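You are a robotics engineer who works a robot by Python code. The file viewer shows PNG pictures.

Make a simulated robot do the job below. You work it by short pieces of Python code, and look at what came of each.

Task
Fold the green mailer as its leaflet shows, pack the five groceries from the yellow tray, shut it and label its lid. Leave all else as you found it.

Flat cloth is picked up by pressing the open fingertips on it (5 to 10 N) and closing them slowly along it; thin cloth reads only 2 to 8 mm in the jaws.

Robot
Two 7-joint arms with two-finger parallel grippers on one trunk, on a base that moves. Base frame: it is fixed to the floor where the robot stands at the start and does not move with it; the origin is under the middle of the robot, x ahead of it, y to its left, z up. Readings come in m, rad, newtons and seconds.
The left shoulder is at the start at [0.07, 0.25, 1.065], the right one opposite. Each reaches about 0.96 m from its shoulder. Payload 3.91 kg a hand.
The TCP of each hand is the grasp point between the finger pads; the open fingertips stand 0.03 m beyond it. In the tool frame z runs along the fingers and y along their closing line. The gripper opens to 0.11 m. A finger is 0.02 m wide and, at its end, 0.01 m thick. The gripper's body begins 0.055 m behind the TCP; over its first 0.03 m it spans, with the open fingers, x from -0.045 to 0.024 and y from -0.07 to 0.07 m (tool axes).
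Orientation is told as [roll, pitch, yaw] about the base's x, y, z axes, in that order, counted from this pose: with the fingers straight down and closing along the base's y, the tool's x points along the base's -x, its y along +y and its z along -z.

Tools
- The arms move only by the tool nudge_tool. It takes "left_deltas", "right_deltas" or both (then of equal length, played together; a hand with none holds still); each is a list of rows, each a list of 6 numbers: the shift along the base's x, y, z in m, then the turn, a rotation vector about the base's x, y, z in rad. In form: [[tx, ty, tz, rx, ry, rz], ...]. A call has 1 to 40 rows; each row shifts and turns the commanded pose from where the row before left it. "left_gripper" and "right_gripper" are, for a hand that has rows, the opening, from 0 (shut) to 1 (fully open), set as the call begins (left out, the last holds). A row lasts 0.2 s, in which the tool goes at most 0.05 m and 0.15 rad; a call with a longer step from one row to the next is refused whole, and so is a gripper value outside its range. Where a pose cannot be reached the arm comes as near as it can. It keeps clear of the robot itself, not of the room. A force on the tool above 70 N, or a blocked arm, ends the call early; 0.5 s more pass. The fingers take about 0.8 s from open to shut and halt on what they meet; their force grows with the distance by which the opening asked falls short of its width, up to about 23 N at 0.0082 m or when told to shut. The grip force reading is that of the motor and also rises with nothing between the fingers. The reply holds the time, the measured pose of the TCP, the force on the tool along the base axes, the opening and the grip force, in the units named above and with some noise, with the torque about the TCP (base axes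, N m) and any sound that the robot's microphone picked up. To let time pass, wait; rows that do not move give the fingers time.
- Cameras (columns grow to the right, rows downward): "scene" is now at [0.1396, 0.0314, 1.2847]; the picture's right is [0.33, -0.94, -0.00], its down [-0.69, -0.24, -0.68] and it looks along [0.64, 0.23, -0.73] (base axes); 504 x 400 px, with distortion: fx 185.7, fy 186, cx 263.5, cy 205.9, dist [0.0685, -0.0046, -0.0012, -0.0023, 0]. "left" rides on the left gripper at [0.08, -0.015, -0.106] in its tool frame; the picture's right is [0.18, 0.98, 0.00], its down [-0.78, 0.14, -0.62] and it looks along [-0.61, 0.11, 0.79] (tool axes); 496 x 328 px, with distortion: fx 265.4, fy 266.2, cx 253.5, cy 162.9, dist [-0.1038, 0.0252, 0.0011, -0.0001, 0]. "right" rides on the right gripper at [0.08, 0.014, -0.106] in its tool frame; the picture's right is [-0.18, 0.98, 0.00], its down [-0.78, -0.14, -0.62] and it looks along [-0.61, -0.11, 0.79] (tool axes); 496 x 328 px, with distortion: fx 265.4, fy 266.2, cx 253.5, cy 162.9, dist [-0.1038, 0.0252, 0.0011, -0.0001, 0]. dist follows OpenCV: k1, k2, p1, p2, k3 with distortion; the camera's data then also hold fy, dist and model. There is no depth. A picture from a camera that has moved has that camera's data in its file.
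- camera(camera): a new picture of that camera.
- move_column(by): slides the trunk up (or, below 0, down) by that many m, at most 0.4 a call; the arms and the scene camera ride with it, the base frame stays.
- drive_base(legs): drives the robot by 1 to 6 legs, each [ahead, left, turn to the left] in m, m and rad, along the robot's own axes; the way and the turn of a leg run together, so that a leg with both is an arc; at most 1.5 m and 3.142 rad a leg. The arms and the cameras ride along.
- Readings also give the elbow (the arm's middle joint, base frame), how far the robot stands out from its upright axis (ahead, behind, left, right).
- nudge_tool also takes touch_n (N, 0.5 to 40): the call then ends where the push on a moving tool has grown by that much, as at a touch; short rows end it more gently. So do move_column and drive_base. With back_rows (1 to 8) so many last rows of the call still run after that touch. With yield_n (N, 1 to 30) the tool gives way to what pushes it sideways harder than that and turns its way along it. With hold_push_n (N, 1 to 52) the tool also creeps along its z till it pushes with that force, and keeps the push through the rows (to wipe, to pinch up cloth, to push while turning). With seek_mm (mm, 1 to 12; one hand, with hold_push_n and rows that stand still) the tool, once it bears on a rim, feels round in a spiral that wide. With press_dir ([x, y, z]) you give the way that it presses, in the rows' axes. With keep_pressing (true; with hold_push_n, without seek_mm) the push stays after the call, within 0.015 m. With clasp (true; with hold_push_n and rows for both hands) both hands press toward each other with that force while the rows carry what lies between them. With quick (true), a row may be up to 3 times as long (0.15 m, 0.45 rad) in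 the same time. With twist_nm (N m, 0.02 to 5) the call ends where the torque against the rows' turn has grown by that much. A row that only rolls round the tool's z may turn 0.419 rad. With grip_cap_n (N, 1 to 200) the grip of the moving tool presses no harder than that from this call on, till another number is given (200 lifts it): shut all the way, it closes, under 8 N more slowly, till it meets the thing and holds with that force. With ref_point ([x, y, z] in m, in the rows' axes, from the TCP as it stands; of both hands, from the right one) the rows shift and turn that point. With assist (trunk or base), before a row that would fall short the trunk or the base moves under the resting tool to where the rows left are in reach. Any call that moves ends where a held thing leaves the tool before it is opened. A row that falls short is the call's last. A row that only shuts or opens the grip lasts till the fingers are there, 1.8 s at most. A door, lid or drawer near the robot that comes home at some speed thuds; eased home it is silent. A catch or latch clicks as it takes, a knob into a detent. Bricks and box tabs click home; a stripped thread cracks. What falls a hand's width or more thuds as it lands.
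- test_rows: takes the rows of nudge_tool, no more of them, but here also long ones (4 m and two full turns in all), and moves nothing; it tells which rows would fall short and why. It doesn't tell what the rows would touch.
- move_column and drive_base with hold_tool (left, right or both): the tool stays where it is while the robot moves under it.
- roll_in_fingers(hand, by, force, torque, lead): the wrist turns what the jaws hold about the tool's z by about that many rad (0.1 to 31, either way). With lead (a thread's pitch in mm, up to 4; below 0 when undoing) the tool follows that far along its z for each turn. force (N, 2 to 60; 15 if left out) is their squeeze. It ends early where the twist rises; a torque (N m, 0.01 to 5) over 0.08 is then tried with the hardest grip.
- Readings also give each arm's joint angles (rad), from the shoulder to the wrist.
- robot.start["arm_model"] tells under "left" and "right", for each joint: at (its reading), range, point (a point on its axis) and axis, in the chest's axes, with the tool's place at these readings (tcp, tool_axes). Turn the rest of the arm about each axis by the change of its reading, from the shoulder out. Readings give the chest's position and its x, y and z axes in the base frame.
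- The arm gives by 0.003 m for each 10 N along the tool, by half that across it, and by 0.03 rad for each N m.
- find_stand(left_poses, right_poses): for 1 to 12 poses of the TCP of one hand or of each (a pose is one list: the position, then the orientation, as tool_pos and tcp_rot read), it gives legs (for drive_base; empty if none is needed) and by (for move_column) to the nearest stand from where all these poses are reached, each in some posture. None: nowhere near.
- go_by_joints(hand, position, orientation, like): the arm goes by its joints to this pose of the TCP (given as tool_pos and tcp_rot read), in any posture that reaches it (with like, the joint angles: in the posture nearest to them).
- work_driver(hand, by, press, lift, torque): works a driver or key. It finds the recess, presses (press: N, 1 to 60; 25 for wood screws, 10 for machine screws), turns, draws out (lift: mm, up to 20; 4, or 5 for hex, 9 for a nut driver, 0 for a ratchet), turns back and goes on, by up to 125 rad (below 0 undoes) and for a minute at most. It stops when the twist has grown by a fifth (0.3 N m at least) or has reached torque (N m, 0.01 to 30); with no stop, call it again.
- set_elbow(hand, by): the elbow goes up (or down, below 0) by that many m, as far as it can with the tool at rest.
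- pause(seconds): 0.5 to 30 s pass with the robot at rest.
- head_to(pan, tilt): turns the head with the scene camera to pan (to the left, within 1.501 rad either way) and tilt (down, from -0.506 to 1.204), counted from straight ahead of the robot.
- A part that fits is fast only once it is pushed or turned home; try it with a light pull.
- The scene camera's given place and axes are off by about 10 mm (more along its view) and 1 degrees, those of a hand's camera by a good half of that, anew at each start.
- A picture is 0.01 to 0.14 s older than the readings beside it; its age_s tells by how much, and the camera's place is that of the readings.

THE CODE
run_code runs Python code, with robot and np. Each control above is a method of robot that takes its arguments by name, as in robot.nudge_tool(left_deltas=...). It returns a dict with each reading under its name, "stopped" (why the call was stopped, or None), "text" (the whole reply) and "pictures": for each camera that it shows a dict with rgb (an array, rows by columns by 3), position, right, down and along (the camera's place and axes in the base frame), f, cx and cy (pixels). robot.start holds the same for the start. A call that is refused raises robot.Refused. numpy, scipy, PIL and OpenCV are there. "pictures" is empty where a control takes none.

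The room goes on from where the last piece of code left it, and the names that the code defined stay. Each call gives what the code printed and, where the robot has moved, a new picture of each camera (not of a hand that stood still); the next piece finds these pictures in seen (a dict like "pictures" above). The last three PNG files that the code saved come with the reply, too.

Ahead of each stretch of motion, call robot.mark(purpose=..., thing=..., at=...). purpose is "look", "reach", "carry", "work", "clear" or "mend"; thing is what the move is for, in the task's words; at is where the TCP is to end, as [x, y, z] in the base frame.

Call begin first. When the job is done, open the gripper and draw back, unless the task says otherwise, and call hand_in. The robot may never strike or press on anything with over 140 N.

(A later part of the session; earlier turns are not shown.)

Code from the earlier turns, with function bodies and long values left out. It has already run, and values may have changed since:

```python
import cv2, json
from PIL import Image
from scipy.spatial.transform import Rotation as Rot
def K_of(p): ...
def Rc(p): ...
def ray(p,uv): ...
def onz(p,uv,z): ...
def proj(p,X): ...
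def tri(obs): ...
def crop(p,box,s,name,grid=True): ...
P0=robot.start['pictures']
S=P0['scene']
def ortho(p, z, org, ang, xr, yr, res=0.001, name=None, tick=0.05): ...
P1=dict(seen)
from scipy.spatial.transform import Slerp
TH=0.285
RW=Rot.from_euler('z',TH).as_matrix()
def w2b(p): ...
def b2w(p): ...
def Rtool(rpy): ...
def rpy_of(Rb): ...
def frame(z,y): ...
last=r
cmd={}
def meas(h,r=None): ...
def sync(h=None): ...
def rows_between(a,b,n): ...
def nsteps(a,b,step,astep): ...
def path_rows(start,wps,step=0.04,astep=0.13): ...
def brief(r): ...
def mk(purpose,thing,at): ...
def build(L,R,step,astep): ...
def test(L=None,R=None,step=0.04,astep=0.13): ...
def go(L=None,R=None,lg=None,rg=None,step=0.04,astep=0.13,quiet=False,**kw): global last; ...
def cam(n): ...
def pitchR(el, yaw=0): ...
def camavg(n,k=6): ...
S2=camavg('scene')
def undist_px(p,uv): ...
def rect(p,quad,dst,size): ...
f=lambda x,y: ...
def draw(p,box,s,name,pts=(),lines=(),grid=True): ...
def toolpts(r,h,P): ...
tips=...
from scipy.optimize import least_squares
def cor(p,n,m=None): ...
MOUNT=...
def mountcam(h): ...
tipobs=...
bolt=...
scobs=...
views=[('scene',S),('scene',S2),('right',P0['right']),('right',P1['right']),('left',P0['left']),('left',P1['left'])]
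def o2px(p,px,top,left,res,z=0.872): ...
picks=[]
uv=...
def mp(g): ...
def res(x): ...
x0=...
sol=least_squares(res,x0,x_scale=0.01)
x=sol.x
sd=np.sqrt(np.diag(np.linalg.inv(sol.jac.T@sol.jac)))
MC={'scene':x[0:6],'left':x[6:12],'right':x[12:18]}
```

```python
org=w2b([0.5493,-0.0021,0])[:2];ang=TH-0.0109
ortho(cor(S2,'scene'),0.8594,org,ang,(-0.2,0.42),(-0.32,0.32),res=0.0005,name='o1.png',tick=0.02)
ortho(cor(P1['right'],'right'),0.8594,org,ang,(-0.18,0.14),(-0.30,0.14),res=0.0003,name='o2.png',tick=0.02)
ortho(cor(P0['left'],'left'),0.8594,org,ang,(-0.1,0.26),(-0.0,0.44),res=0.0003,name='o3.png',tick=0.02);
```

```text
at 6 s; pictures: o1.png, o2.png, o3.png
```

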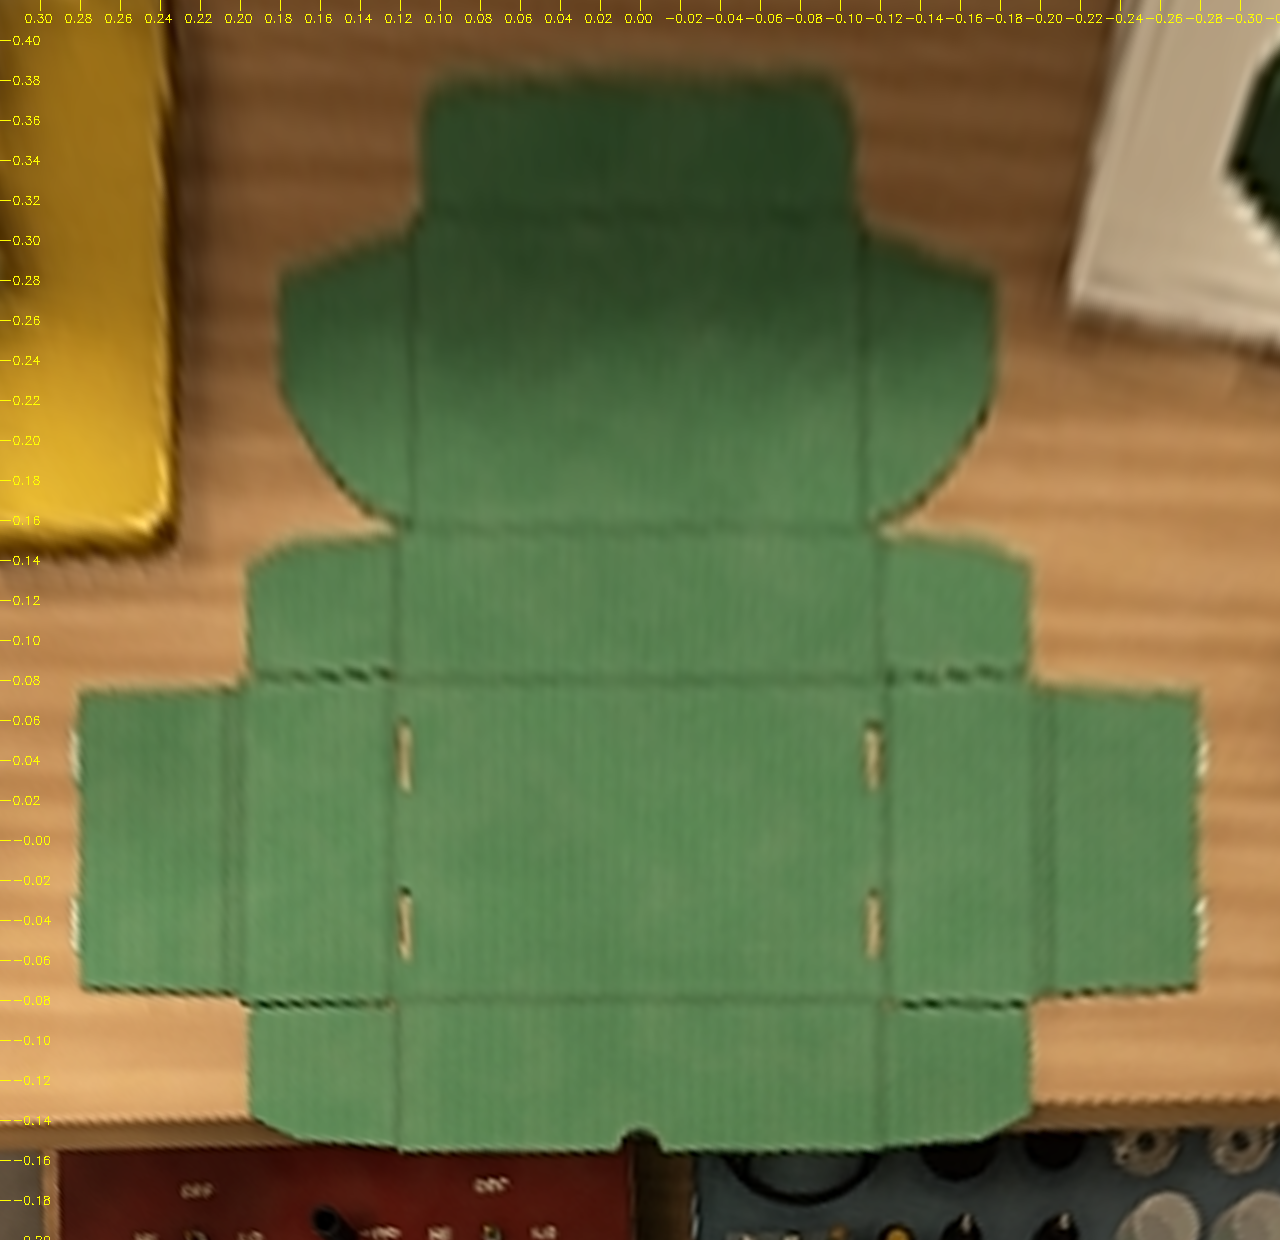

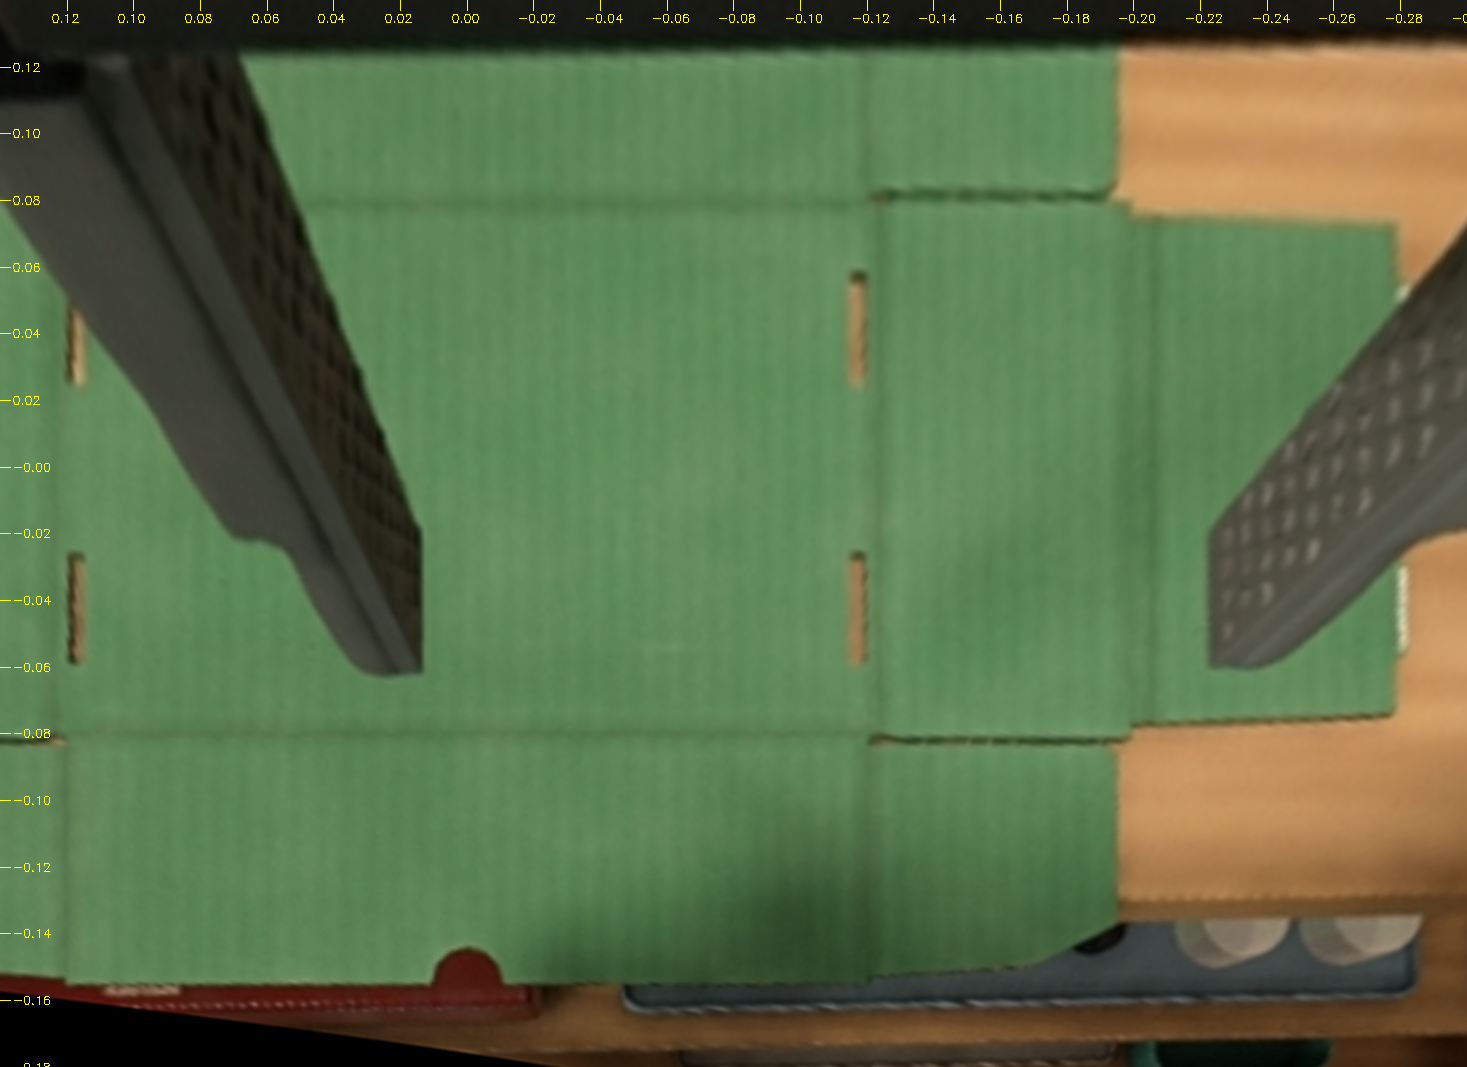

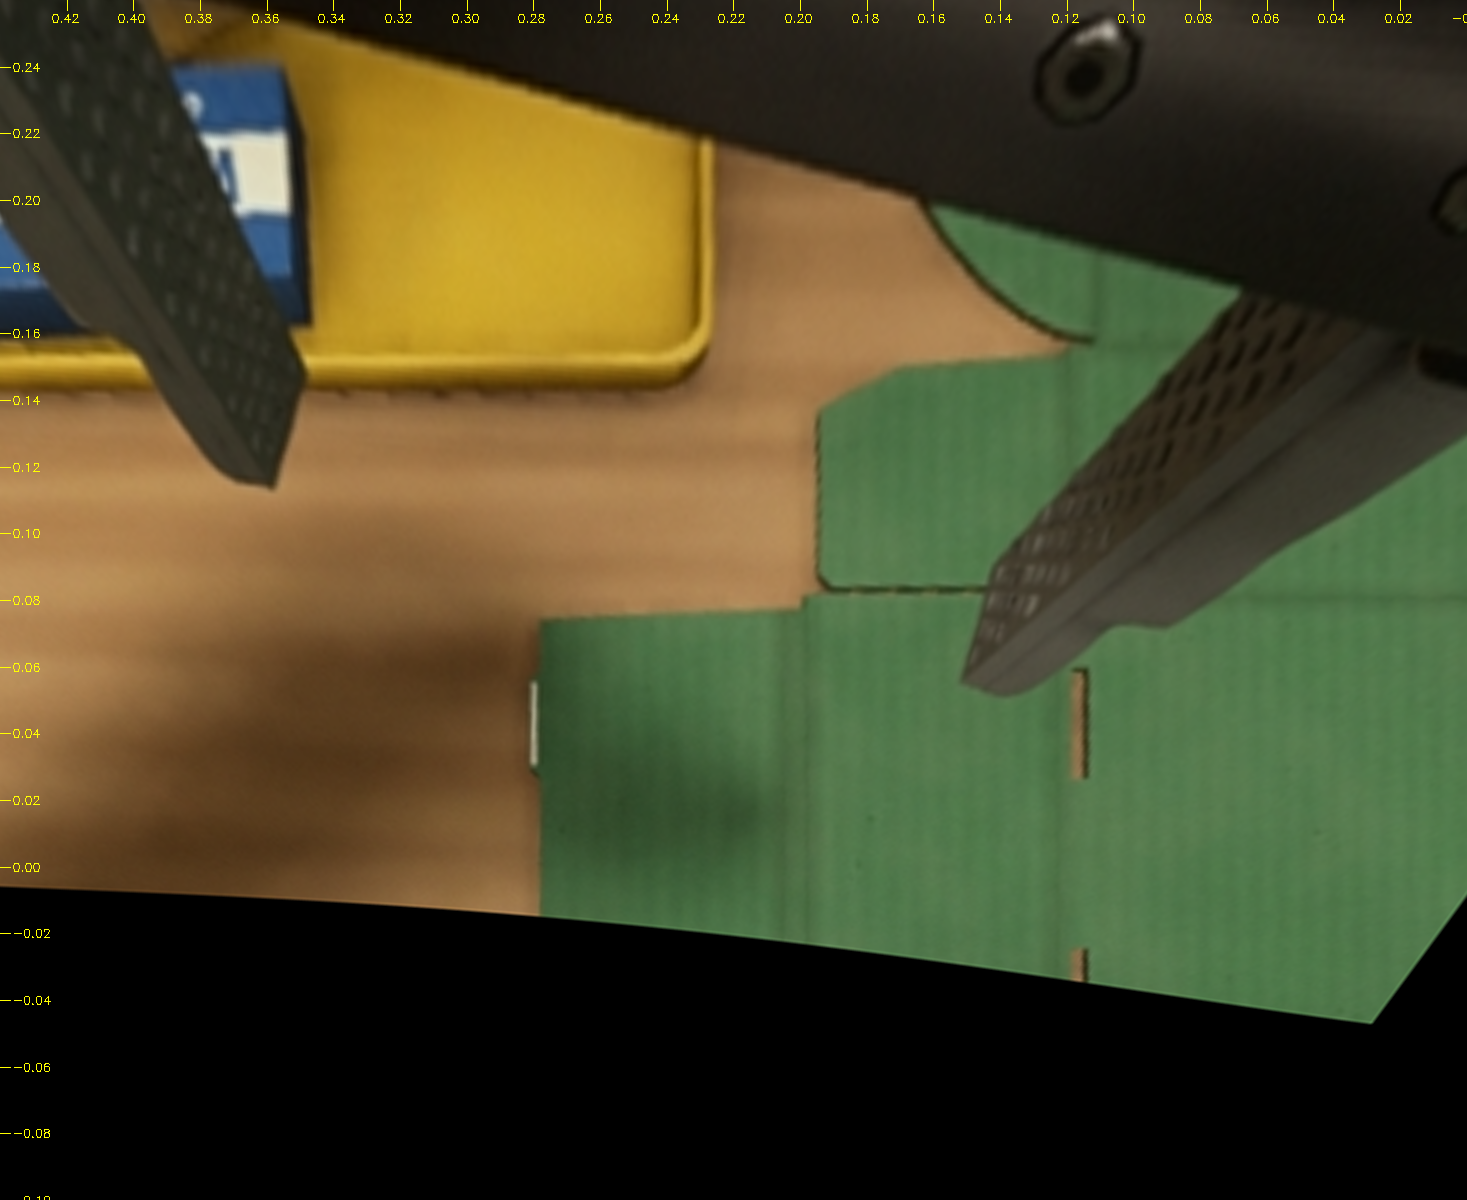

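```python
def plane_view(p,o,ex,ey,xr,yr,res,name,tick=0.01):
    xs=np.arange(xr[0],xr[1],res);ys=np.arange(yr[1],yr[0],-res);X,Y=np.meshgrid(xs,ys)
    Pt=np.array(o)+X[...,None]*np.array(ex)+Y[...,None]*np.array(ey)
    uv=proj(p,Pt.reshape(-1,3)).reshape(X.shape+(2,)).astype(np.float32)
    out=cv2.remap(p['rgb'],uv[...,0],uv[...,1],cv2.INTER_CUBIC)
    for t in np.arange(np.ceil(xr[0]/tick)*tick,xr[1],tick):
        a=int(round((t-xr[0])/res));cv2.line(out,(a,0),(a,10),(255,255,0),1);cv2.putText(out,'%.0f'%(t*1000),(a-10,22),cv2.FONT_HERSHEY_SIMPLEX,.4,(255,255,0),1)
    for t in np.arange(np.ceil(yr[0]/tick)*tick,yr[1],tick):
        a=int(round((yr[1]-t)/res));cv2.line(out,(0,a),(10,a),(255,255,0),1);cv2.putText(out,'%.0f'%(t*1000),(12,a+4),cv2.FONT_HERSHEY_SIMPLEX,.4,(255,255,0),1)
    Image.fromarray(out).save(name)
q=cor(mountcam('right'),'right');q['rgb']=P1['right']['rgb']
plane_view(q,(0.0095,0,0),(0,1,0),(0,0,1),(-0.09,0.09),(-0.08,0.04),0.00015,'f.png')
GB=lambda w,h:[ # boxes in tool frame: x0,x1,y0,y1,z0,z1
 ('tip+',(-.01,.01,w/2,w/2+.010,.003,.03)),('tip-',(-.01,.01,-w/2-.010,-w/2,.003,.03)),
 ('fin+',(-.01,.01,w/2,w/2+.016,-.045,.003)),('fin-',(-.01,.01,-w/2-.016,-w/2,-.045,.003)),
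 ('kn+',(-.013,.013,w/2,w/2+.017,-.06,-.043)),('kn-',(-.013,.013,-w/2-.017,-w/2,-.06,-.043)),
 ('body',(-.045,.024,-.062,.062,-.085,-.055)),('hous',(-.045,.03,-.06,.06,-.12,-.085)),
 ('cam',(.062,.108,(.014 if h=='right' else -.014)-.02,(.014 if h=='right' else -.014)+.02,-.138,-.095)),
 ('flange',(-.04,.04,-.04,.04,-.15,-.12)),('wrist',(-.05,.05,-.05,.05,-.24,-.15))]
def boxedges(b):
    c=np.array([[x,y,z] for x in b[0:2] for y in b[2:4] for z in b[4:6]])
    return [c[[i,j]] for i in range(8) for j in range(i+1,8) if bin(i^j).count('1')==1]
def handlines(p,r,h):
    return [proj(p,toolpts(r,h,np.linspace(e[0],e[1],4))) for _,b in GB(r[h+'_gripper_width'],h) for e in boxedges(b)]
q=cor(S2,'scene');draw(q,(325,85,475,205),8,'g.png',lines=handlines(q,last,'right'))
q=cor(S,'scene');draw(q,(90,5,230,175),6,'h.png',lines=handlines(q,robot.start,'left'))
```

```text
at 6 s; pictures: f.png, g.png, h.png
```

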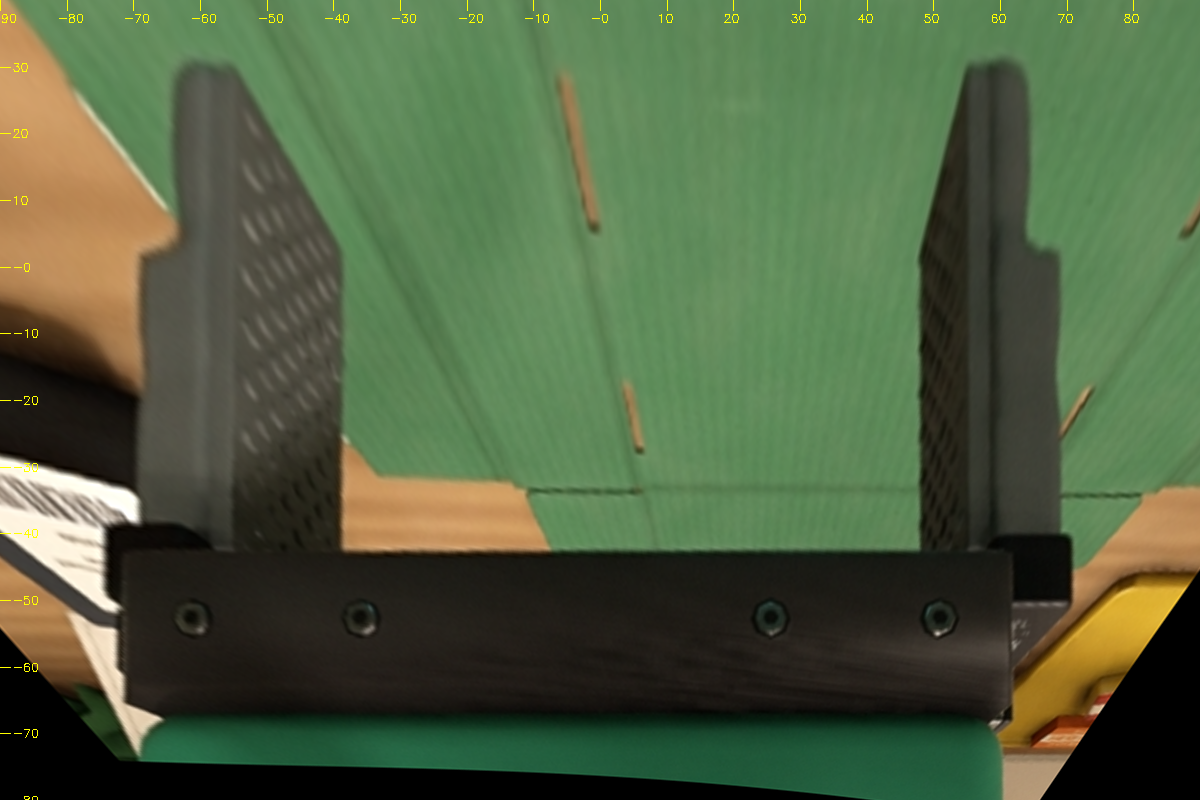

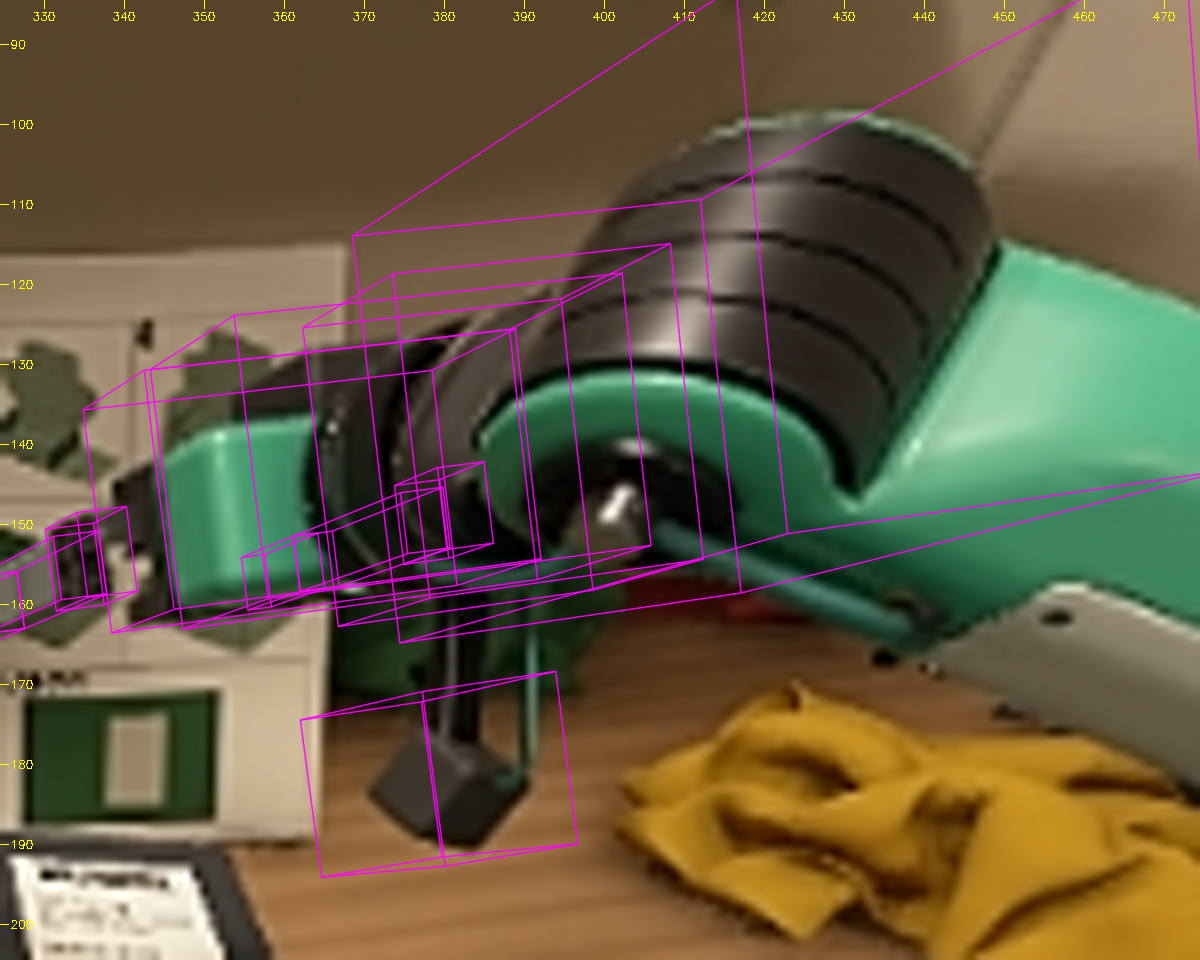

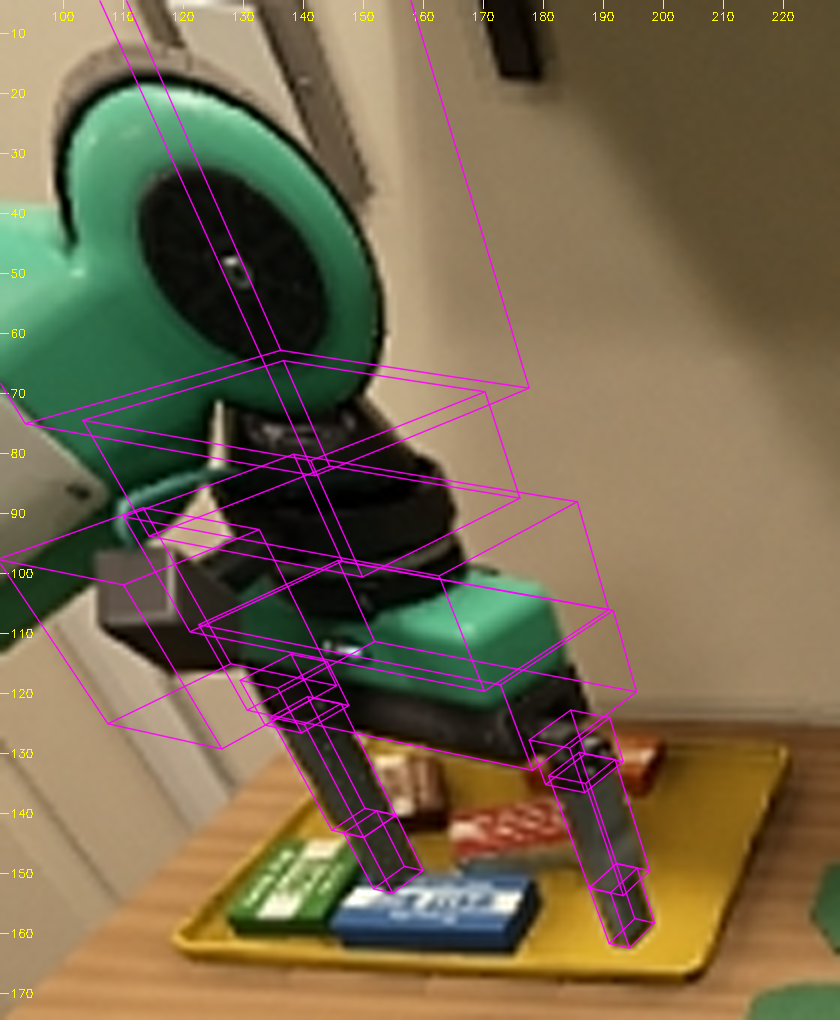

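```python
GB=lambda w,h:[
 ('tip+',(-.01,.01,w/2,w/2+.0095,.003,.03)),('tip-',(-.01,.01,-w/2-.0095,-w/2,.003,.03)),
 ('fin+',(-.01,.01,w/2,w/2+.0145,-.045,.003)),('fin-',(-.01,.01,-w/2-.0145,-w/2,-.045,.003)),
 ('kn+',(-.013,.013,w/2,w/2+.017,-.065,-.043)),('kn-',(-.013,.013,-w/2-.017,-w/2,-.065,-.043)),
 ('body',(-.024,.024,-.058,.058,-.104,-.055)),('bump',(-.045,0,-.04,.04,-.104,-.055)),
 ('cam',(.07,.106,(.016 if h=='right' else -.016)-.018,(.016 if h=='right' else -.016)+.018,-.136,-.097)),
 ('camarm',(.02,.08,-.015,.015,-.125,-.108)),
 ('flange',(-.036,.036,-.036,.036,-.15,-.104)),('wrist',(-.044,.044,-.044,.044,-.232,-.15))]
ZB=0.8594; TB=0.0026; ZT=ZB-TB; ZH=ZB-TB/2
st=dict(u=0.5493,v=-0.0021,yaw=-0.0109,z=ZH,F=0,B=0,FL=0,FR=0,BL=0,BR=0,L1=0,L2=0,L3=0,R1=0,R2=0,R3=0,lid=0,DL=0,DR=0,T=0)
def Hm(R=np.eye(3),t=(0,0,0)):
    M=np.eye(4);M[:3,:3]=R;M[:3,3]=t;return M
def child(M,pt,dirang,a):
    # child frame: x outward, z inside normal; folded up by a (deg)
    return M@Hm(Rot.from_euler('z',dirang,degrees=True).as_matrix(),(pt[0],pt[1],0))@Hm(Rot.from_euler('y',-a,degrees=True).as_matrix())
def rectp(l,w): return [(0,-w),(l,-w),(l,w),(0,w)]
def frames(s):
    M=Hm(Rot.from_euler('z',s['yaw']).as_matrix(),(s['u'],s['v'],s['z']));Fm={}
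    Fm['base']=(M,[(-.08,-.1238),(.08,-.1238),(.08,.1238),(-.08,.1238)])
    Fm['F']=(child(M,(-.08,0),180,s['F']),rectp(.075,.1203));Fm['B']=(child(M,(.08,0),0,s['B']),rectp(.076,.1203))
    ear=lambda g:[(0,g*.0035),(.072,g*.0035),(.075,g*.007),(.075,g*.057),(.051,g*.0695),(0,g*.073)]
    Fm['FL']=(child(Fm['F'][0],(0,-.1203),-90,s['FL']),ear(1));Fm['FR']=(child(Fm['F'][0],(0,.1203),90,s['FR']),ear(-1))
    Fm['BL']=(child(Fm['B'][0],(0,.1203),90,s['BL']),ear(-1));Fm['BR']=(child(Fm['B'][0],(0,-.1203),-90,s['BR']),ear(1))
    for k,g in(('L',1),('R',-1)):
        Fm[k+'1']=(child(M,(0,g*.1238),90*g,s[k+'1']),rectp(.0752,.081))
        Fm[k+'2']=(child(Fm[k+'1'][0],(.0752,0),0,s[k+'2']),rectp(.0075,.077))
        Fm[k+'3']=(child(Fm[k+'2'][0],(.0075,0),0,s[k+'3']),[(0,-.0765),(.0723,-.0733),(.0723,.0733),(0,.0765)])
    Fm['lid']=(child(Fm['B'][0],(.076,0),0,s['lid']),rectp(.157,.1125))
    df=lambda g:[(0,g*.002),(.012,g*.005),(.03,g*.015),(.048,g*.035),(.062,g*.057),(.068,g*.075),(.068,g*.126),(0,g*.149)]
    Fm['DL']=(child(Fm['lid'][0],(0,.1125),90,s['DL']),df(-1));Fm['DR']=(child(Fm['lid'][0],(0,-.1125),-90,s['DR']),df(1))
    Fm['T']=(child(Fm['lid'][0],(.157,0),0,s['T']),[(0,-.109),(.058,-.107),(.067,-.102),(.07,-.093),(.07,.093),(.067,.102),(.058,.107),(0,.109)])
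    return Fm
def ppt(s,k,q):
    M=frames(s)[k][0];q=np.array(q,float);return q@M[:3,:3].T+M[:3,3]
def boxlines(p,s,only=None,zoff=0):
    out=[]
    for k,(M,poly) in frames(s).items():
        if only and k not in only: continue
        P=np.c_[np.array(poly+[poly[0]]),np.full(len(poly)+1,zoff)]@M[:3,:3].T+M[:3,3]
        P=np.concatenate([np.linspace(a,b,5) for a,b in zip(P[:-1],P[1:])])@RW.T
        c=(P-p['position'])@Rc(p)
        if c[:,2].min()>0.01 and (np.hypot(c[:,0],c[:,1])/c[:,2]).max()<2.2: out.append(proj(p,P))
        else:
            ok=(c[:,2]>0.01)&(np.hypot(c[:,0],c[:,1])<2.0*c[:,2]);uv=proj(p,P)
            out+=[uv[i:i+2] for i in range(len(P)-1) if ok[i] and ok[i+1]]
    return out
from matplotlib.path import Path as MP
_samp={}
def samples(poly,d=0.004):
    key=tuple(map(tuple,poly))
    if key not in _samp:
        P=np.array(poly);lo=P.min(0);hi=P.max(0)
        G=np.stack(np.meshgrid(np.arange(lo[0],hi[0],d),np.arange(lo[1],hi[1],d)),-1).reshape(-1,2)
        G=G[MP(P).contains_points(G)]
        E=np.concatenate([np.linspace(a,b,max(2,int(np.linalg.norm(a-b)/0.002))) for a,b in zip(P,np.roll(P,-1,0))])
        _samp[key]=np.c_[np.r_[G,E],np.zeros(len(G)+len(E))]
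    return _samp[key]
def sdf(P,b):
    lo=np.array(b[0::2]);hi=np.array(b[1::2]);d=np.maximum(lo-P,P-hi)
    return np.linalg.norm(np.maximum(d,0),axis=1)+np.minimum(d.max(1),0)
def clear(pose,w,h,s,thr=0.012,skip=()):
    p,R=pose;o=[]
    for k,(M,poly) in frames(s).items():
        if k in skip: continue
        P=((samples(poly)@M[:3,:3].T+M[:3,3])-p)@R
        d,n=min((sdf(P,b).min()-TB/2,n) for n,b in GB(w,h))
        if d<thr:o.append('%s/%s %.1f'%(k,n,d*1000))
    for n,b in GB(w,h):
        C=np.array([[x,y,z] for x in b[0:2] for y in b[2:4] for z in b[4:6]])@R.T+p
        C=C[C[:,0]>0.412]
        if len(C) and C[:,2].min()-ZT<thr:o.append('table/%s %.1f'%(n,(C[:,2].min()-ZT)*1000))
    return o
def handgap(pl,wl,pr,wr):
    best=(9,)
    for n,b in GB(wl,'left'):
        g=np.stack(np.meshgrid(*[np.linspace(b[2*i],b[2*i+1],7) for i in range(3)]),-1).reshape(-1,3)
        P=(g@pl[1].T+pl[0]-pr[0])@pr[1]
        for m,c in GB(wr,'right'): best=min(best,(round(sdf(P,c).min(),3),n,m))
    return best
def tipverts(w,which='both'):
    ys={'both':[w/2,w/2+.009,-w/2,-w/2-.009],'+':[w/2,w/2+.009],'-':[-w/2,-w/2-.009]}[which]
    return np.array([[x,y,.03] for x in(-.01,.01) for y in ys])
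def place_support(R,pt,n,w=0,which='both',soft=0.0005):
    V=tipverts(w,which)@R.T;d=V@np.array(n);wt=np.exp((d-d.max())/soft);v=(V*wt[:,None]).sum(0)/wt.sum()
    v=v+np.array(n)*(d.max()-v@np.array(n))
    return np.array(pt)-v
def shot(n,k=4): return cor(camavg(n,k),n)
robot.mark(purpose='reach',thing='green mailer',at=[float(x) for x in last['right_tool_pos']])
last=robot.move_column(by=0.10,hold_tool='both');brief(last)
last=robot.head_to(pan=0.05,tilt=0.78);sync()
S3=shot('scene');draw(S3,(0,0,504,400),3,'s.png',lines=boxlines(S3,st,zoff=TB/2))
```

```text
Traceback (most recent call last):
  File "code14", line 47, in <module>
    from matplotlib.path import Path as MP
ModuleNotFoundError: No module named 'matplotlib'
at 6 s; pictures: none, as the robot has not moved
```

```python
_samp={}
def samples(poly,d=0.004):
    key=tuple(map(tuple,poly))
    if key not in _samp:
        P=np.array(poly);lo=P.min(0);hi=P.max(0)
        G=np.stack(np.meshgrid(np.arange(lo[0],hi[0],d),np.arange(lo[1],hi[1],d)),-1).reshape(-1,2)
        Pc=(P*1000).astype(np.float32)
        G=G[[cv2.pointPolygonTest(Pc,(float(a*1000),float(b*1000)),False)>=0 for a,b in G]]
        E=np.concatenate([np.linspace(a,b,max(2,int(np.linalg.norm(a-b)/0.002))) for a,b in zip(P,np.roll(P,-1,0))])
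        _samp[key]=np.c_[np.r_[G,E],np.zeros(len(G)+len(E))]
    return _samp[key]
def sdf(P,b):
    lo=np.array(b[0::2]);hi=np.array(b[1::2]);d=np.maximum(lo-P,P-hi)
    return np.linalg.norm(np.maximum(d,0),axis=1)+np.minimum(d.max(1),0)
def clear(pose,w,h,s,thr=0.012,skip=()):
    p,R=pose[:2];o=[]
    for k,(M,poly) in frames(s).items():
        if k in skip: continue
        P=((samples(poly)@M[:3,:3].T+M[:3,3])-p)@R
        d,n=min((sdf(P,b).min()-TB/2,n) for n,b in GB(w,h))
        if d<thr:o.append('%s/%s %.1f'%(k,n,d*1000))
    best=(9,'')
    for n,b in GB(w,h):
        C=np.concatenate([np.linspace(e[0],e[1],12) for e in boxedges(b)])@R.T+p
        d=sdf(C,(0.4145,1.1,-1.5,0.59,ZT-0.03,ZT)).min();best=min(best,(d,n))
    if best[0]<thr:o.append('table/%s %.1f'%(best[1],best[0]*1000))
    return o
def handgap(pl,wl,pr,wr):
    best=(9,)
    for n,b in GB(wl,'left'):
        g=np.stack(np.meshgrid(*[np.linspace(b[2*i],b[2*i+1],7) for i in range(3)]),-1).reshape(-1,3)
        P=(g@pl[1].T+pl[0]-pr[0])@pr[1]
        for m,c in GB(wr,'right'): best=min(best,(round(float(sdf(P,c).min()),3),n,m))
    return best
def tipverts(w,which='both'):
    ys={'both':[w/2,w/2+.009,-w/2,-w/2-.009],'+':[w/2,w/2+.009],'-':[-w/2,-w/2-.009]}[which]
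    return np.array([[x,y,.03] for x in(-.01,.01) for y in ys])
def place_support(R,pt,n,w=0,which='both',soft=0.002):
    n=np.array(n,float);V=tipverts(w,which)@R.T;d=V@n;wt=np.exp((d-d.max())/soft);v=(V*wt[:,None]).sum(0)/wt.sum()
    v=v+n*(d.max()-v@n)
    return np.array(pt)-v
def shot(n,k=4): return cor(camavg(n,k),n)
robot.mark(purpose='reach',thing='green mailer',at=[float(x) for x in last['right_tool_pos']])
last=robot.move_column(by=0.10,hold_tool='both');brief(last)
last=robot.head_to(pan=0.05,tilt=0.78);sync()
S3=shot('scene');draw(S3,(0,0,504,400),3,'s.png',lines=boxlines(S3,st,zoff=TB/2))
```

```text
t=7.7 stopped=None
 L p=[0.4903 0.4045 1.0161] z=[-0. -0. -1.] y=[ 0.  1. -0.] F=[ 0.   0.  -0.5] T=[-0.    0.03  0.01] w=0.1099 gf=0.0 q=[ 1.22  1.27 -1.04  2.01  1.56 -1.79  0.71]
 R p=[ 0.5994 -0.3805  1.0887] z=[ 0.81 -0.   -0.59] y=[ 0.  1. -0.] F=[0.4 0.2 0.4] T=[0.02 0.01 0.02] w=0.1100 gf=0.1 q=[ 1.51  1.35 -1.39  2.17 -2.26  1.06 -2.16]
at 9 s; pictures: scene, s.png
```

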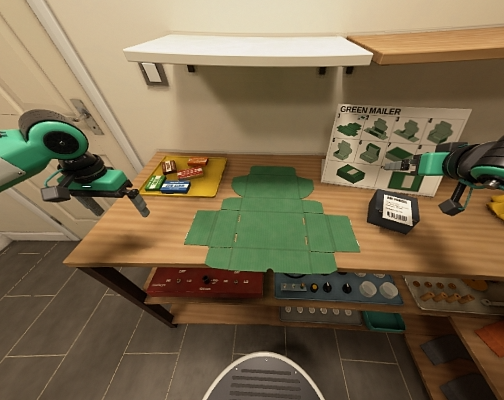

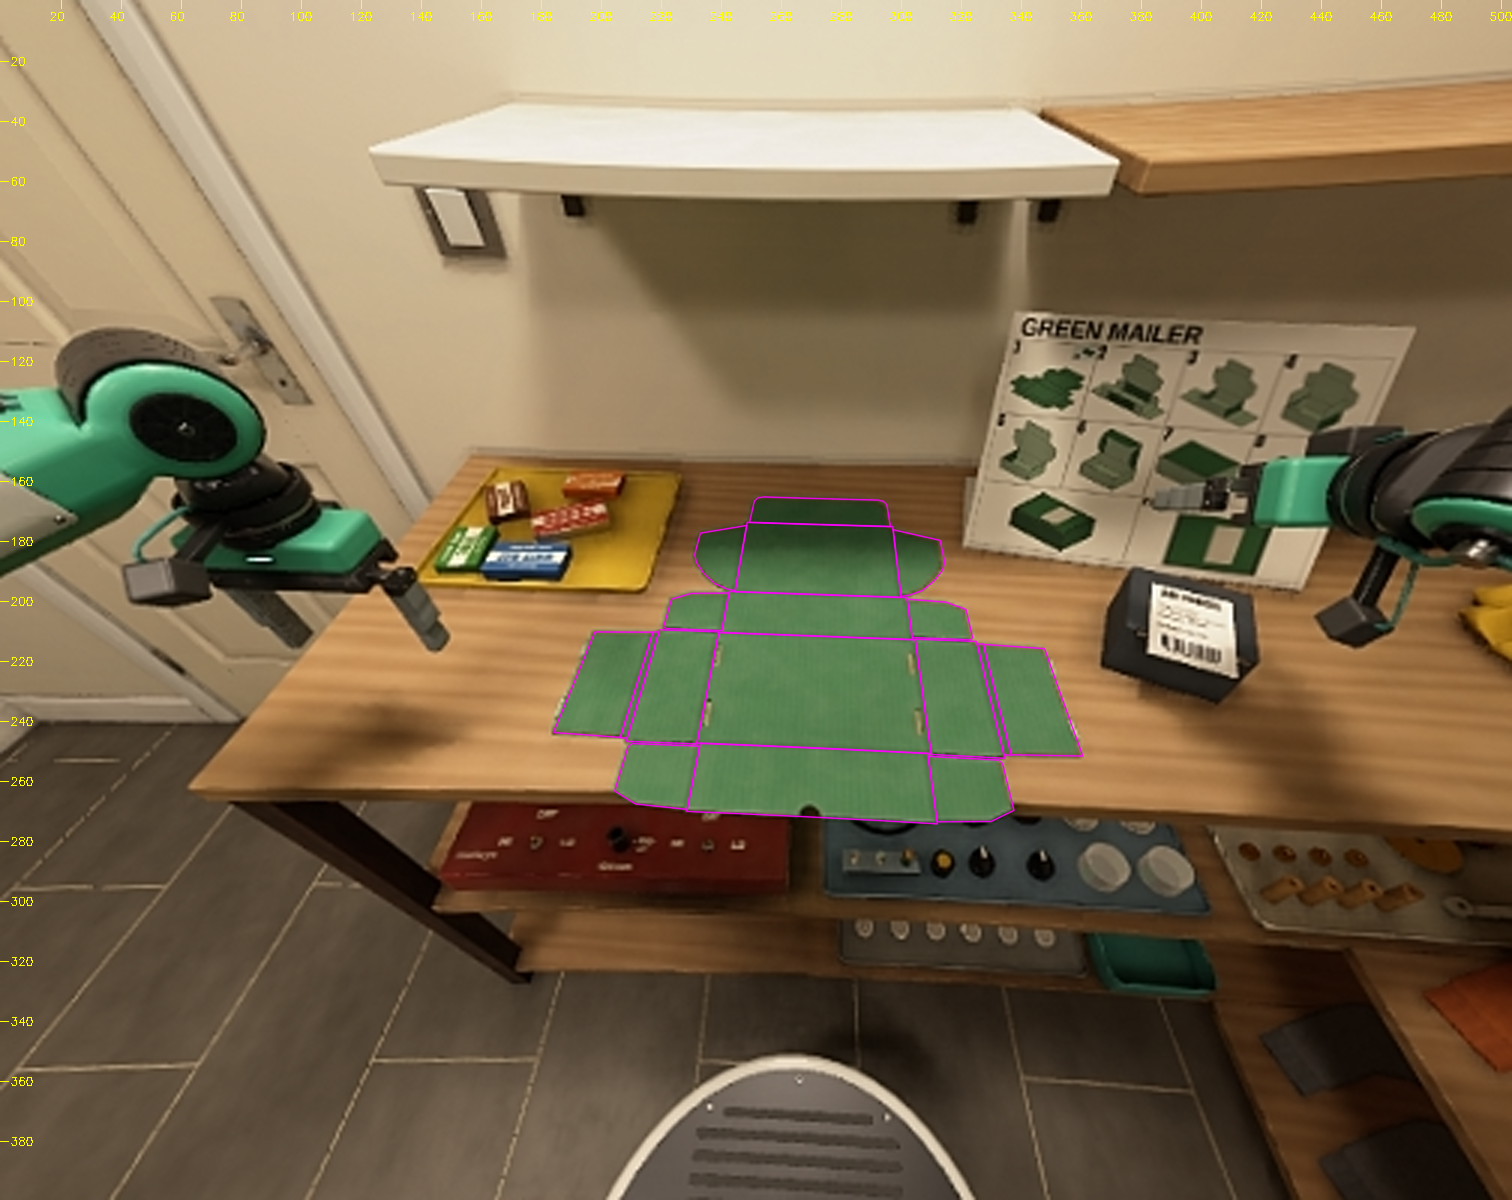

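```python
S2c=cor(S2,'scene');S0c=cor(S,'scene')
def triw(obs):
    X,e=tri(obs);return b2w(X).round(4),e
print('shelf',triw([(S3,(370.5,65)),(S2c,(282,71.5))]))
print('label near-left',triw([(S3,(381.5,218)),(S2c,(330.2,211.5))]),'near-right',triw([(S3,(412,226)),(S2c,(355.5,213.5))]))
print('label far-left',triw([(S3,(383.5,194)),(S2c,(325.6,191.5))]),'far-right',triw([(S3,(410,199.5)),(S2c,(347.5,193))]))
for uv in [(367,221.5),(405,233.5)]: print('block foot',b2w(onz(S3,uv,ZT)[0]))
print('table back',b2w(onz(S3,(270,155),ZT)[0]),'front',b2w(onz(S3,[(190,266),(345,271.5)],ZT)))
def bx(x,y,z=0,s=None):
    s=s or st;c,sn=np.cos(s['yaw']),np.sin(s['yaw'])
    return np.array([s['u']+c*x-sn*y,s['v']+sn*x+c*y,s['z']+z])
def bdir(d,s=None):
    s=s or st;return Rot.from_euler('z',s['yaw']).as_matrix()@np.array(d,float)
def bR(R,s=None):
    s=s or st;return Rot.from_euler('z',s['yaw']).as_matrix()@R
RH=bR(pitchR(75))
holdR=(place_support(RH,bx(0.02,-0.035,TB/2),(0,0,-1),w=0.11),RH)
print(holdR[0])
RF=pitchR(25,-40)
def frontpose(a,y=0.075,r=0.061):
    s=dict(st);s['F']=a;M=frames(s)['F'][0];n=M[:3,2]
    pt=ppt(s,'F',(r,-y,-TB/2))
    return (place_support(RF,pt,n*1.0+bdir((1,0,0))*max(0,(45-a)/20),soft=0.001),RF)
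for a in [-13,0,10,20,30,45,60,75,90,100,112,120]:
    s=dict(st);s['F']=max(a,0);P=frontpose(a)
    print(a,P[0].round(4),clear(P,0,'left',s),handgap(P,0,holdR,0.11),clear(holdR,0.11,'right',s,skip=['base']))
```

```text
shelf (array([ 0.7095, -0.2174,  1.2803]), [array([ 0., -0.]), array([-0., -0.])])
label near-left (array([ 0.5248, -0.3205,  0.9595]), [array([0.4, 0.1]), array([-0.4,  0. ])]) near-right (array([ 0.5064, -0.3951,  0.9511]), [array([-0.4, -0.1]), array([ 0.3, -0. ])])
label far-left (array([ 0.6469, -0.3795,  0.9437]), [array([0.1, 0. ]), array([-0.1,  0. ])]) far-right (array([ 0.6441, -0.4712,  0.9235]), [array([-0.2, -0. ]), array([ 0.1, -0. ])])
block foot [ 0.5964 -0.3431  0.8568]
block foot [ 0.5501 -0.447   0.8568]
table back [1.032  0.009  0.8568] front [[ 0.4055  0.2344  0.8568]
 [ 0.4065 -0.2172  0.8568]]
[ 0.5695 -0.0373  0.891 ]
-13 [0.3811 0.0877 0.8467] ['F/fin+ 1.6', 'table/tip+ 3.2'] (0.137, 'tip-', 'cam') ['table/tip+ 2.6']
0 [0.3793 0.0877 0.8604] ['F/tip+ -5.4', 'table/tip+ 5.1'] (0.126, 'tip-', 'cam') ['table/tip+ 2.6']
10 [0.38   0.0877 0.871 ] ['F/tip+ -4.2', 'table/tip+ 7.7'] (0.118, 'tip-', 'cam') ['table/tip+ 2.6']
20 [0.3825 0.0877 0.8814] ['F/tip+ -2.4', 'table/tip+ 8.8'] (0.109, 'tip-', 'cam') ['table/tip+ 2.6']
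30 [0.3868 0.0877 0.8911] ['F/tip+ -0.3'] (0.101, 'tip-', 'cam') ['table/tip+ 2.6']
45 [0.3963 0.0878 0.9038] ['F/tip+ 0.1'] (0.089, 'tip-', 'cam') ['table/tip+ 2.6']
60 [0.4087 0.0875 0.9139] ['F/tip+ 0.2'] (0.079, 'tip-', 'cam') ['table/tip+ 2.6']
75 [0.4232 0.0873 0.9203] ['F/tip+ 0.2'] (0.074, 'tip-', 'cam') ['table/tip+ 2.6']
90 [0.439  0.0871 0.9227] ['F/tip+ 0.1'] (0.074, 'tip-', 'cam') ['table/tip+ 2.6']
100 [0.4497 0.0868 0.9227] ['F/tip+ 0.1'] (0.075, 'tip-', 'cam') ['table/tip+ 2.6']
112 [0.4661 0.0832 0.9311] ['F/tip+ -0.1'] (0.06, 'tip+', 'kn+') ['table/tip+ 2.6']
120 [0.4758 0.0816 0.9328] ['F/tip+ 0.0'] (0.052, 'tip+', 'kn+') ['table/tip+ 2.6']
at 9 s; pictures: none, as the robot has not moved
```

```python
from scipy.interpolate import PchipInterpolator
def smooth(start,wps,n=None,step=0.04,astep=0.12,rad=0.03):
    # polyline with rounded corners, resampled; returns list of (p,R,1)
    Ps=[np.array(start[0])];Rs=[start[1]]
    for w in wps: Ps.append(np.array(w[0],float));Rs.append(w[1] if w[1] is not None else Rs[-1])
    Ps=np.array(Ps);rot=Rot.from_matrix(Rs)
    seg=[max(np.linalg.norm(Ps[i+1]-Ps[i])/step,(rot[i+1]*rot[i].inv()).magnitude()/astep,1e-3) for i in range(len(Ps)-1)]
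    t=np.r_[0,np.cumsum(seg)];N=n or max(1,int(np.ceil(t[-1]*1.05)))
    sl=Slerp(t,rot);ts=np.linspace(0,t[-1],N+1)[1:];out=[]
    for x in ts:
        p=np.array([np.interp(x,t,Ps[:,k]) for k in range(3)])
        for i in range(1,len(Ps)-1):
            la=np.linalg.norm(Ps[i]-Ps[i-1]);lb=np.linalg.norm(Ps[i+1]-Ps[i])
            if la<1e-6 or lb<1e-6: continue
            d=min(seg[i-1]*min(.5,rad/la),seg[i]*min(.5,rad/lb))
            if abs(x-t[i])<d:
                A=Ps[i]+(Ps[i-1]-Ps[i])*d/seg[i-1];C=Ps[i]+(Ps[i+1]-Ps[i])*d/seg[i];s=(x-t[i]+d)/(2*d)
                p=(1-s)**2*A+2*s*(1-s)*Ps[i]+s*s*C
        out.append((p,sl(min(x,t[-1])).as_matrix(),1))
    return out
def both(Lw,Rw,**k):
    n=max(len(smooth(cmd['left'],Lw,**k)),len(smooth(cmd['right'],Rw,**k)))
    return smooth(cmd['left'],Lw,n=n,**k),smooth(cmd['right'],Rw,n=n,**k)
def chk(path,w,h,s,thr=0.008,skip=(),other=None):
    for i,P in enumerate(path):
        c=clear(P,w,h,s,thr,skip)
        g=None
        if other is not None:
            g=handgap(P,w,*other) if h=='left' else handgap(*other,P,w)
        if c or (g and g[0]<0.03): print(h,i,P[0].round(3),c,g)
up=lambda P,d:(P[0]+np.array([0,0,d]),P[1])
off=lambda P,d:(P[0]+np.array(d,float),P[1])
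P_in=frontpose(-18,r=0.066)
Lp,Rp=both([((0.35,0.16,0.93),RF),off(P_in,(-0.02,0.01,0.0)),P_in],[up(holdR,0.06),up(holdR,0.006)])
chk(Lp,0,'left',st);chk(Rp,0.11,'right',st)
test(L=Lp+[frontpose(a) for a in range(0,121,15)],R=Rp);
```

```text
left 14 [0.378 0.088 0.84 ] ['table/tip+ 6.4'] None
right 14 [ 0.569 -0.037  0.897] ['base/tip- 6.1'] None
24 rows: left hand would fall short: row 6, 7, 8, 9, 10, 11, 12 (row 6: joint 4 at its end (1 is at the shoulder); short by 0.012 m and 0.052 rad; another posture of the arm reaches the last pose; with assist the robot looks for a place from which the rows are in reach)
at 9 s; pictures: scene
```

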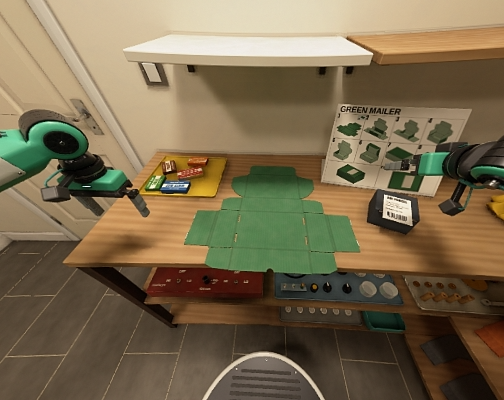

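```python
RF=pitchR(25,-45)
P_in=frontpose(-18,r=0.066)
Lp,Rp=both([((0.365,0.33,0.885),pitchR(42,-38)),((0.358,0.20,0.845),RF),off(P_in,(-0.015,0.015,0.0)),P_in],[up(holdR,0.06),up(holdR,0.006)])
chk(Lp,0,'left',st,thr=0.012);chk(Rp,0.11,'right',st)
test(L=Lp+[frontpose(a) for a in range(0,121,15)],R=Rp);
for a in [0,10,20,30]: print(clear(frontpose(a),0,'left',st,skip=['F']))
```

```text
left 15 [0.379 0.09  0.84 ] ['F/fin+ 7.8', 'table/tip+ 6.4'] None
right 15 [ 0.569 -0.037  0.897] ['base/tip- 6.1'] None
25 rows: left hand would fall short: row 19 (row 19: joint 4 at its end (1 is at the shoulder); short by 0.006 m and 0.0 rad; another posture of the arm reaches the last pose; with assist the robot looks for a place from which the rows are in reach)
['table/tip+ 5.0']
['table/tip+ 7.4']
['table/tip+ 8.3']
[]
at 9 s; pictures: scene
```

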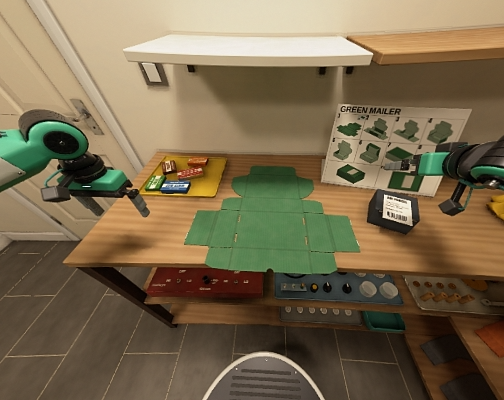

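```python
RF=pitchR(20,-48)
frontpose.__defaults__=(0.065,0.061)
P_in=frontpose(-18,r=0.065)
Lp,Rp=both([((0.365,0.33,0.885),pitchR(40,-40)),((0.358,0.20,0.843),RF),off(P_in,(-0.015,0.015,0.0)),P_in],[up(holdR,0.06),up(holdR,0.006)])
chk(Lp,0,'left',st,thr=0.012)
t=test(L=Lp+[frontpose(a) for a in range(0,121,15)],R=Rp)
if 'every row' in t['text']:
    mk('reach','green mailer: base and front wall',P_in[0])
    go(L=Lp,R=Rp,lg=0.0,rg=0.11)
    mk('work','green mailer: hold its base down',holdR[0])
    go(R=[(cmd['right'][0],None,3)],hold_push_n=14,press_dir=[0,0,-1],keep_pressing=True)
    print(holdR[0])
    q=shot('left');draw(q,(0,0,496,328),3,'l.png',lines=boxlines(q,st,zoff=TB/2))
    q=shot('right');draw(q,(0,0,496,328),3,'r.png',lines=boxlines(q,st,zoff=TB/2))
```

```text
left 16 [0.381 0.082 0.838] ['F/fin+ 9.1', 'FL/body 9.4', 'table/tip+ 5.5'] None
26 rows: every row is in reach
t=13.6 stopped=None
 L p=[0.3814 0.0822 0.8365] z=[ 0.63 -0.7  -0.35] y=[ 0.74  0.67 -0.  ] F=[-0.1  0.4 -1.3] T=[-0.02  0.04  0.  ] w=0.0000 gf=18.2 q=[ 1.12  0.91 -2.13  2.38 -0.73 -0.83  1.72]
 R p=[ 0.5717 -0.0405  0.8973] z=[ 0.26 -0.01 -0.97] y=[ 0.02  1.   -0.  ] F=[ 0.1  0.1 -0.2] T=[-0.01  0.    0.  ] w=0.1100 gf=0.1 q=[ 1.35  0.43 -1.53  1.83 -2.04  1.53 -1.73]
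  left joints allow a turn about the tool's z of: [5.061, -4.014]
  right joints allow a turn about the tool's z of: [5.061, -1.396]
t=14.6 stopped=None
 L p=[0.381  0.0822 0.8363] z=[ 0.63 -0.7  -0.35] y=[ 0.74  0.67 -0.  ] F=[0.7 0.2 0.5] T=[ 0.    0.   -0.04] w=0.0000 gf=17.4 q=[ 1.12  0.91 -2.13  2.38 -0.74 -0.83  1.72]
 R p=[ 0.5719 -0.0384  0.8944] z=[ 0.27 -0.   -0.96] y=[0.02 1.   0.  ] F=[-0.3 -0.9 15.9] T=[-0.04  0.05 -0.04] w=0.1093 gf=0.1 q=[ 1.35  0.43 -1.53  1.83 -2.05  1.52 -1.73]
  left_mean force: [0.01, 0.1, 0.05]
  right_mean force: [0.38, -0.73, 11.06]
  right joints allow a turn about the tool's z of: [5.236, -1.396]
[ 0.5695 -0.0373  0.891 ]
at 15 s; pictures: scene, right, left, l.png, r.png
```

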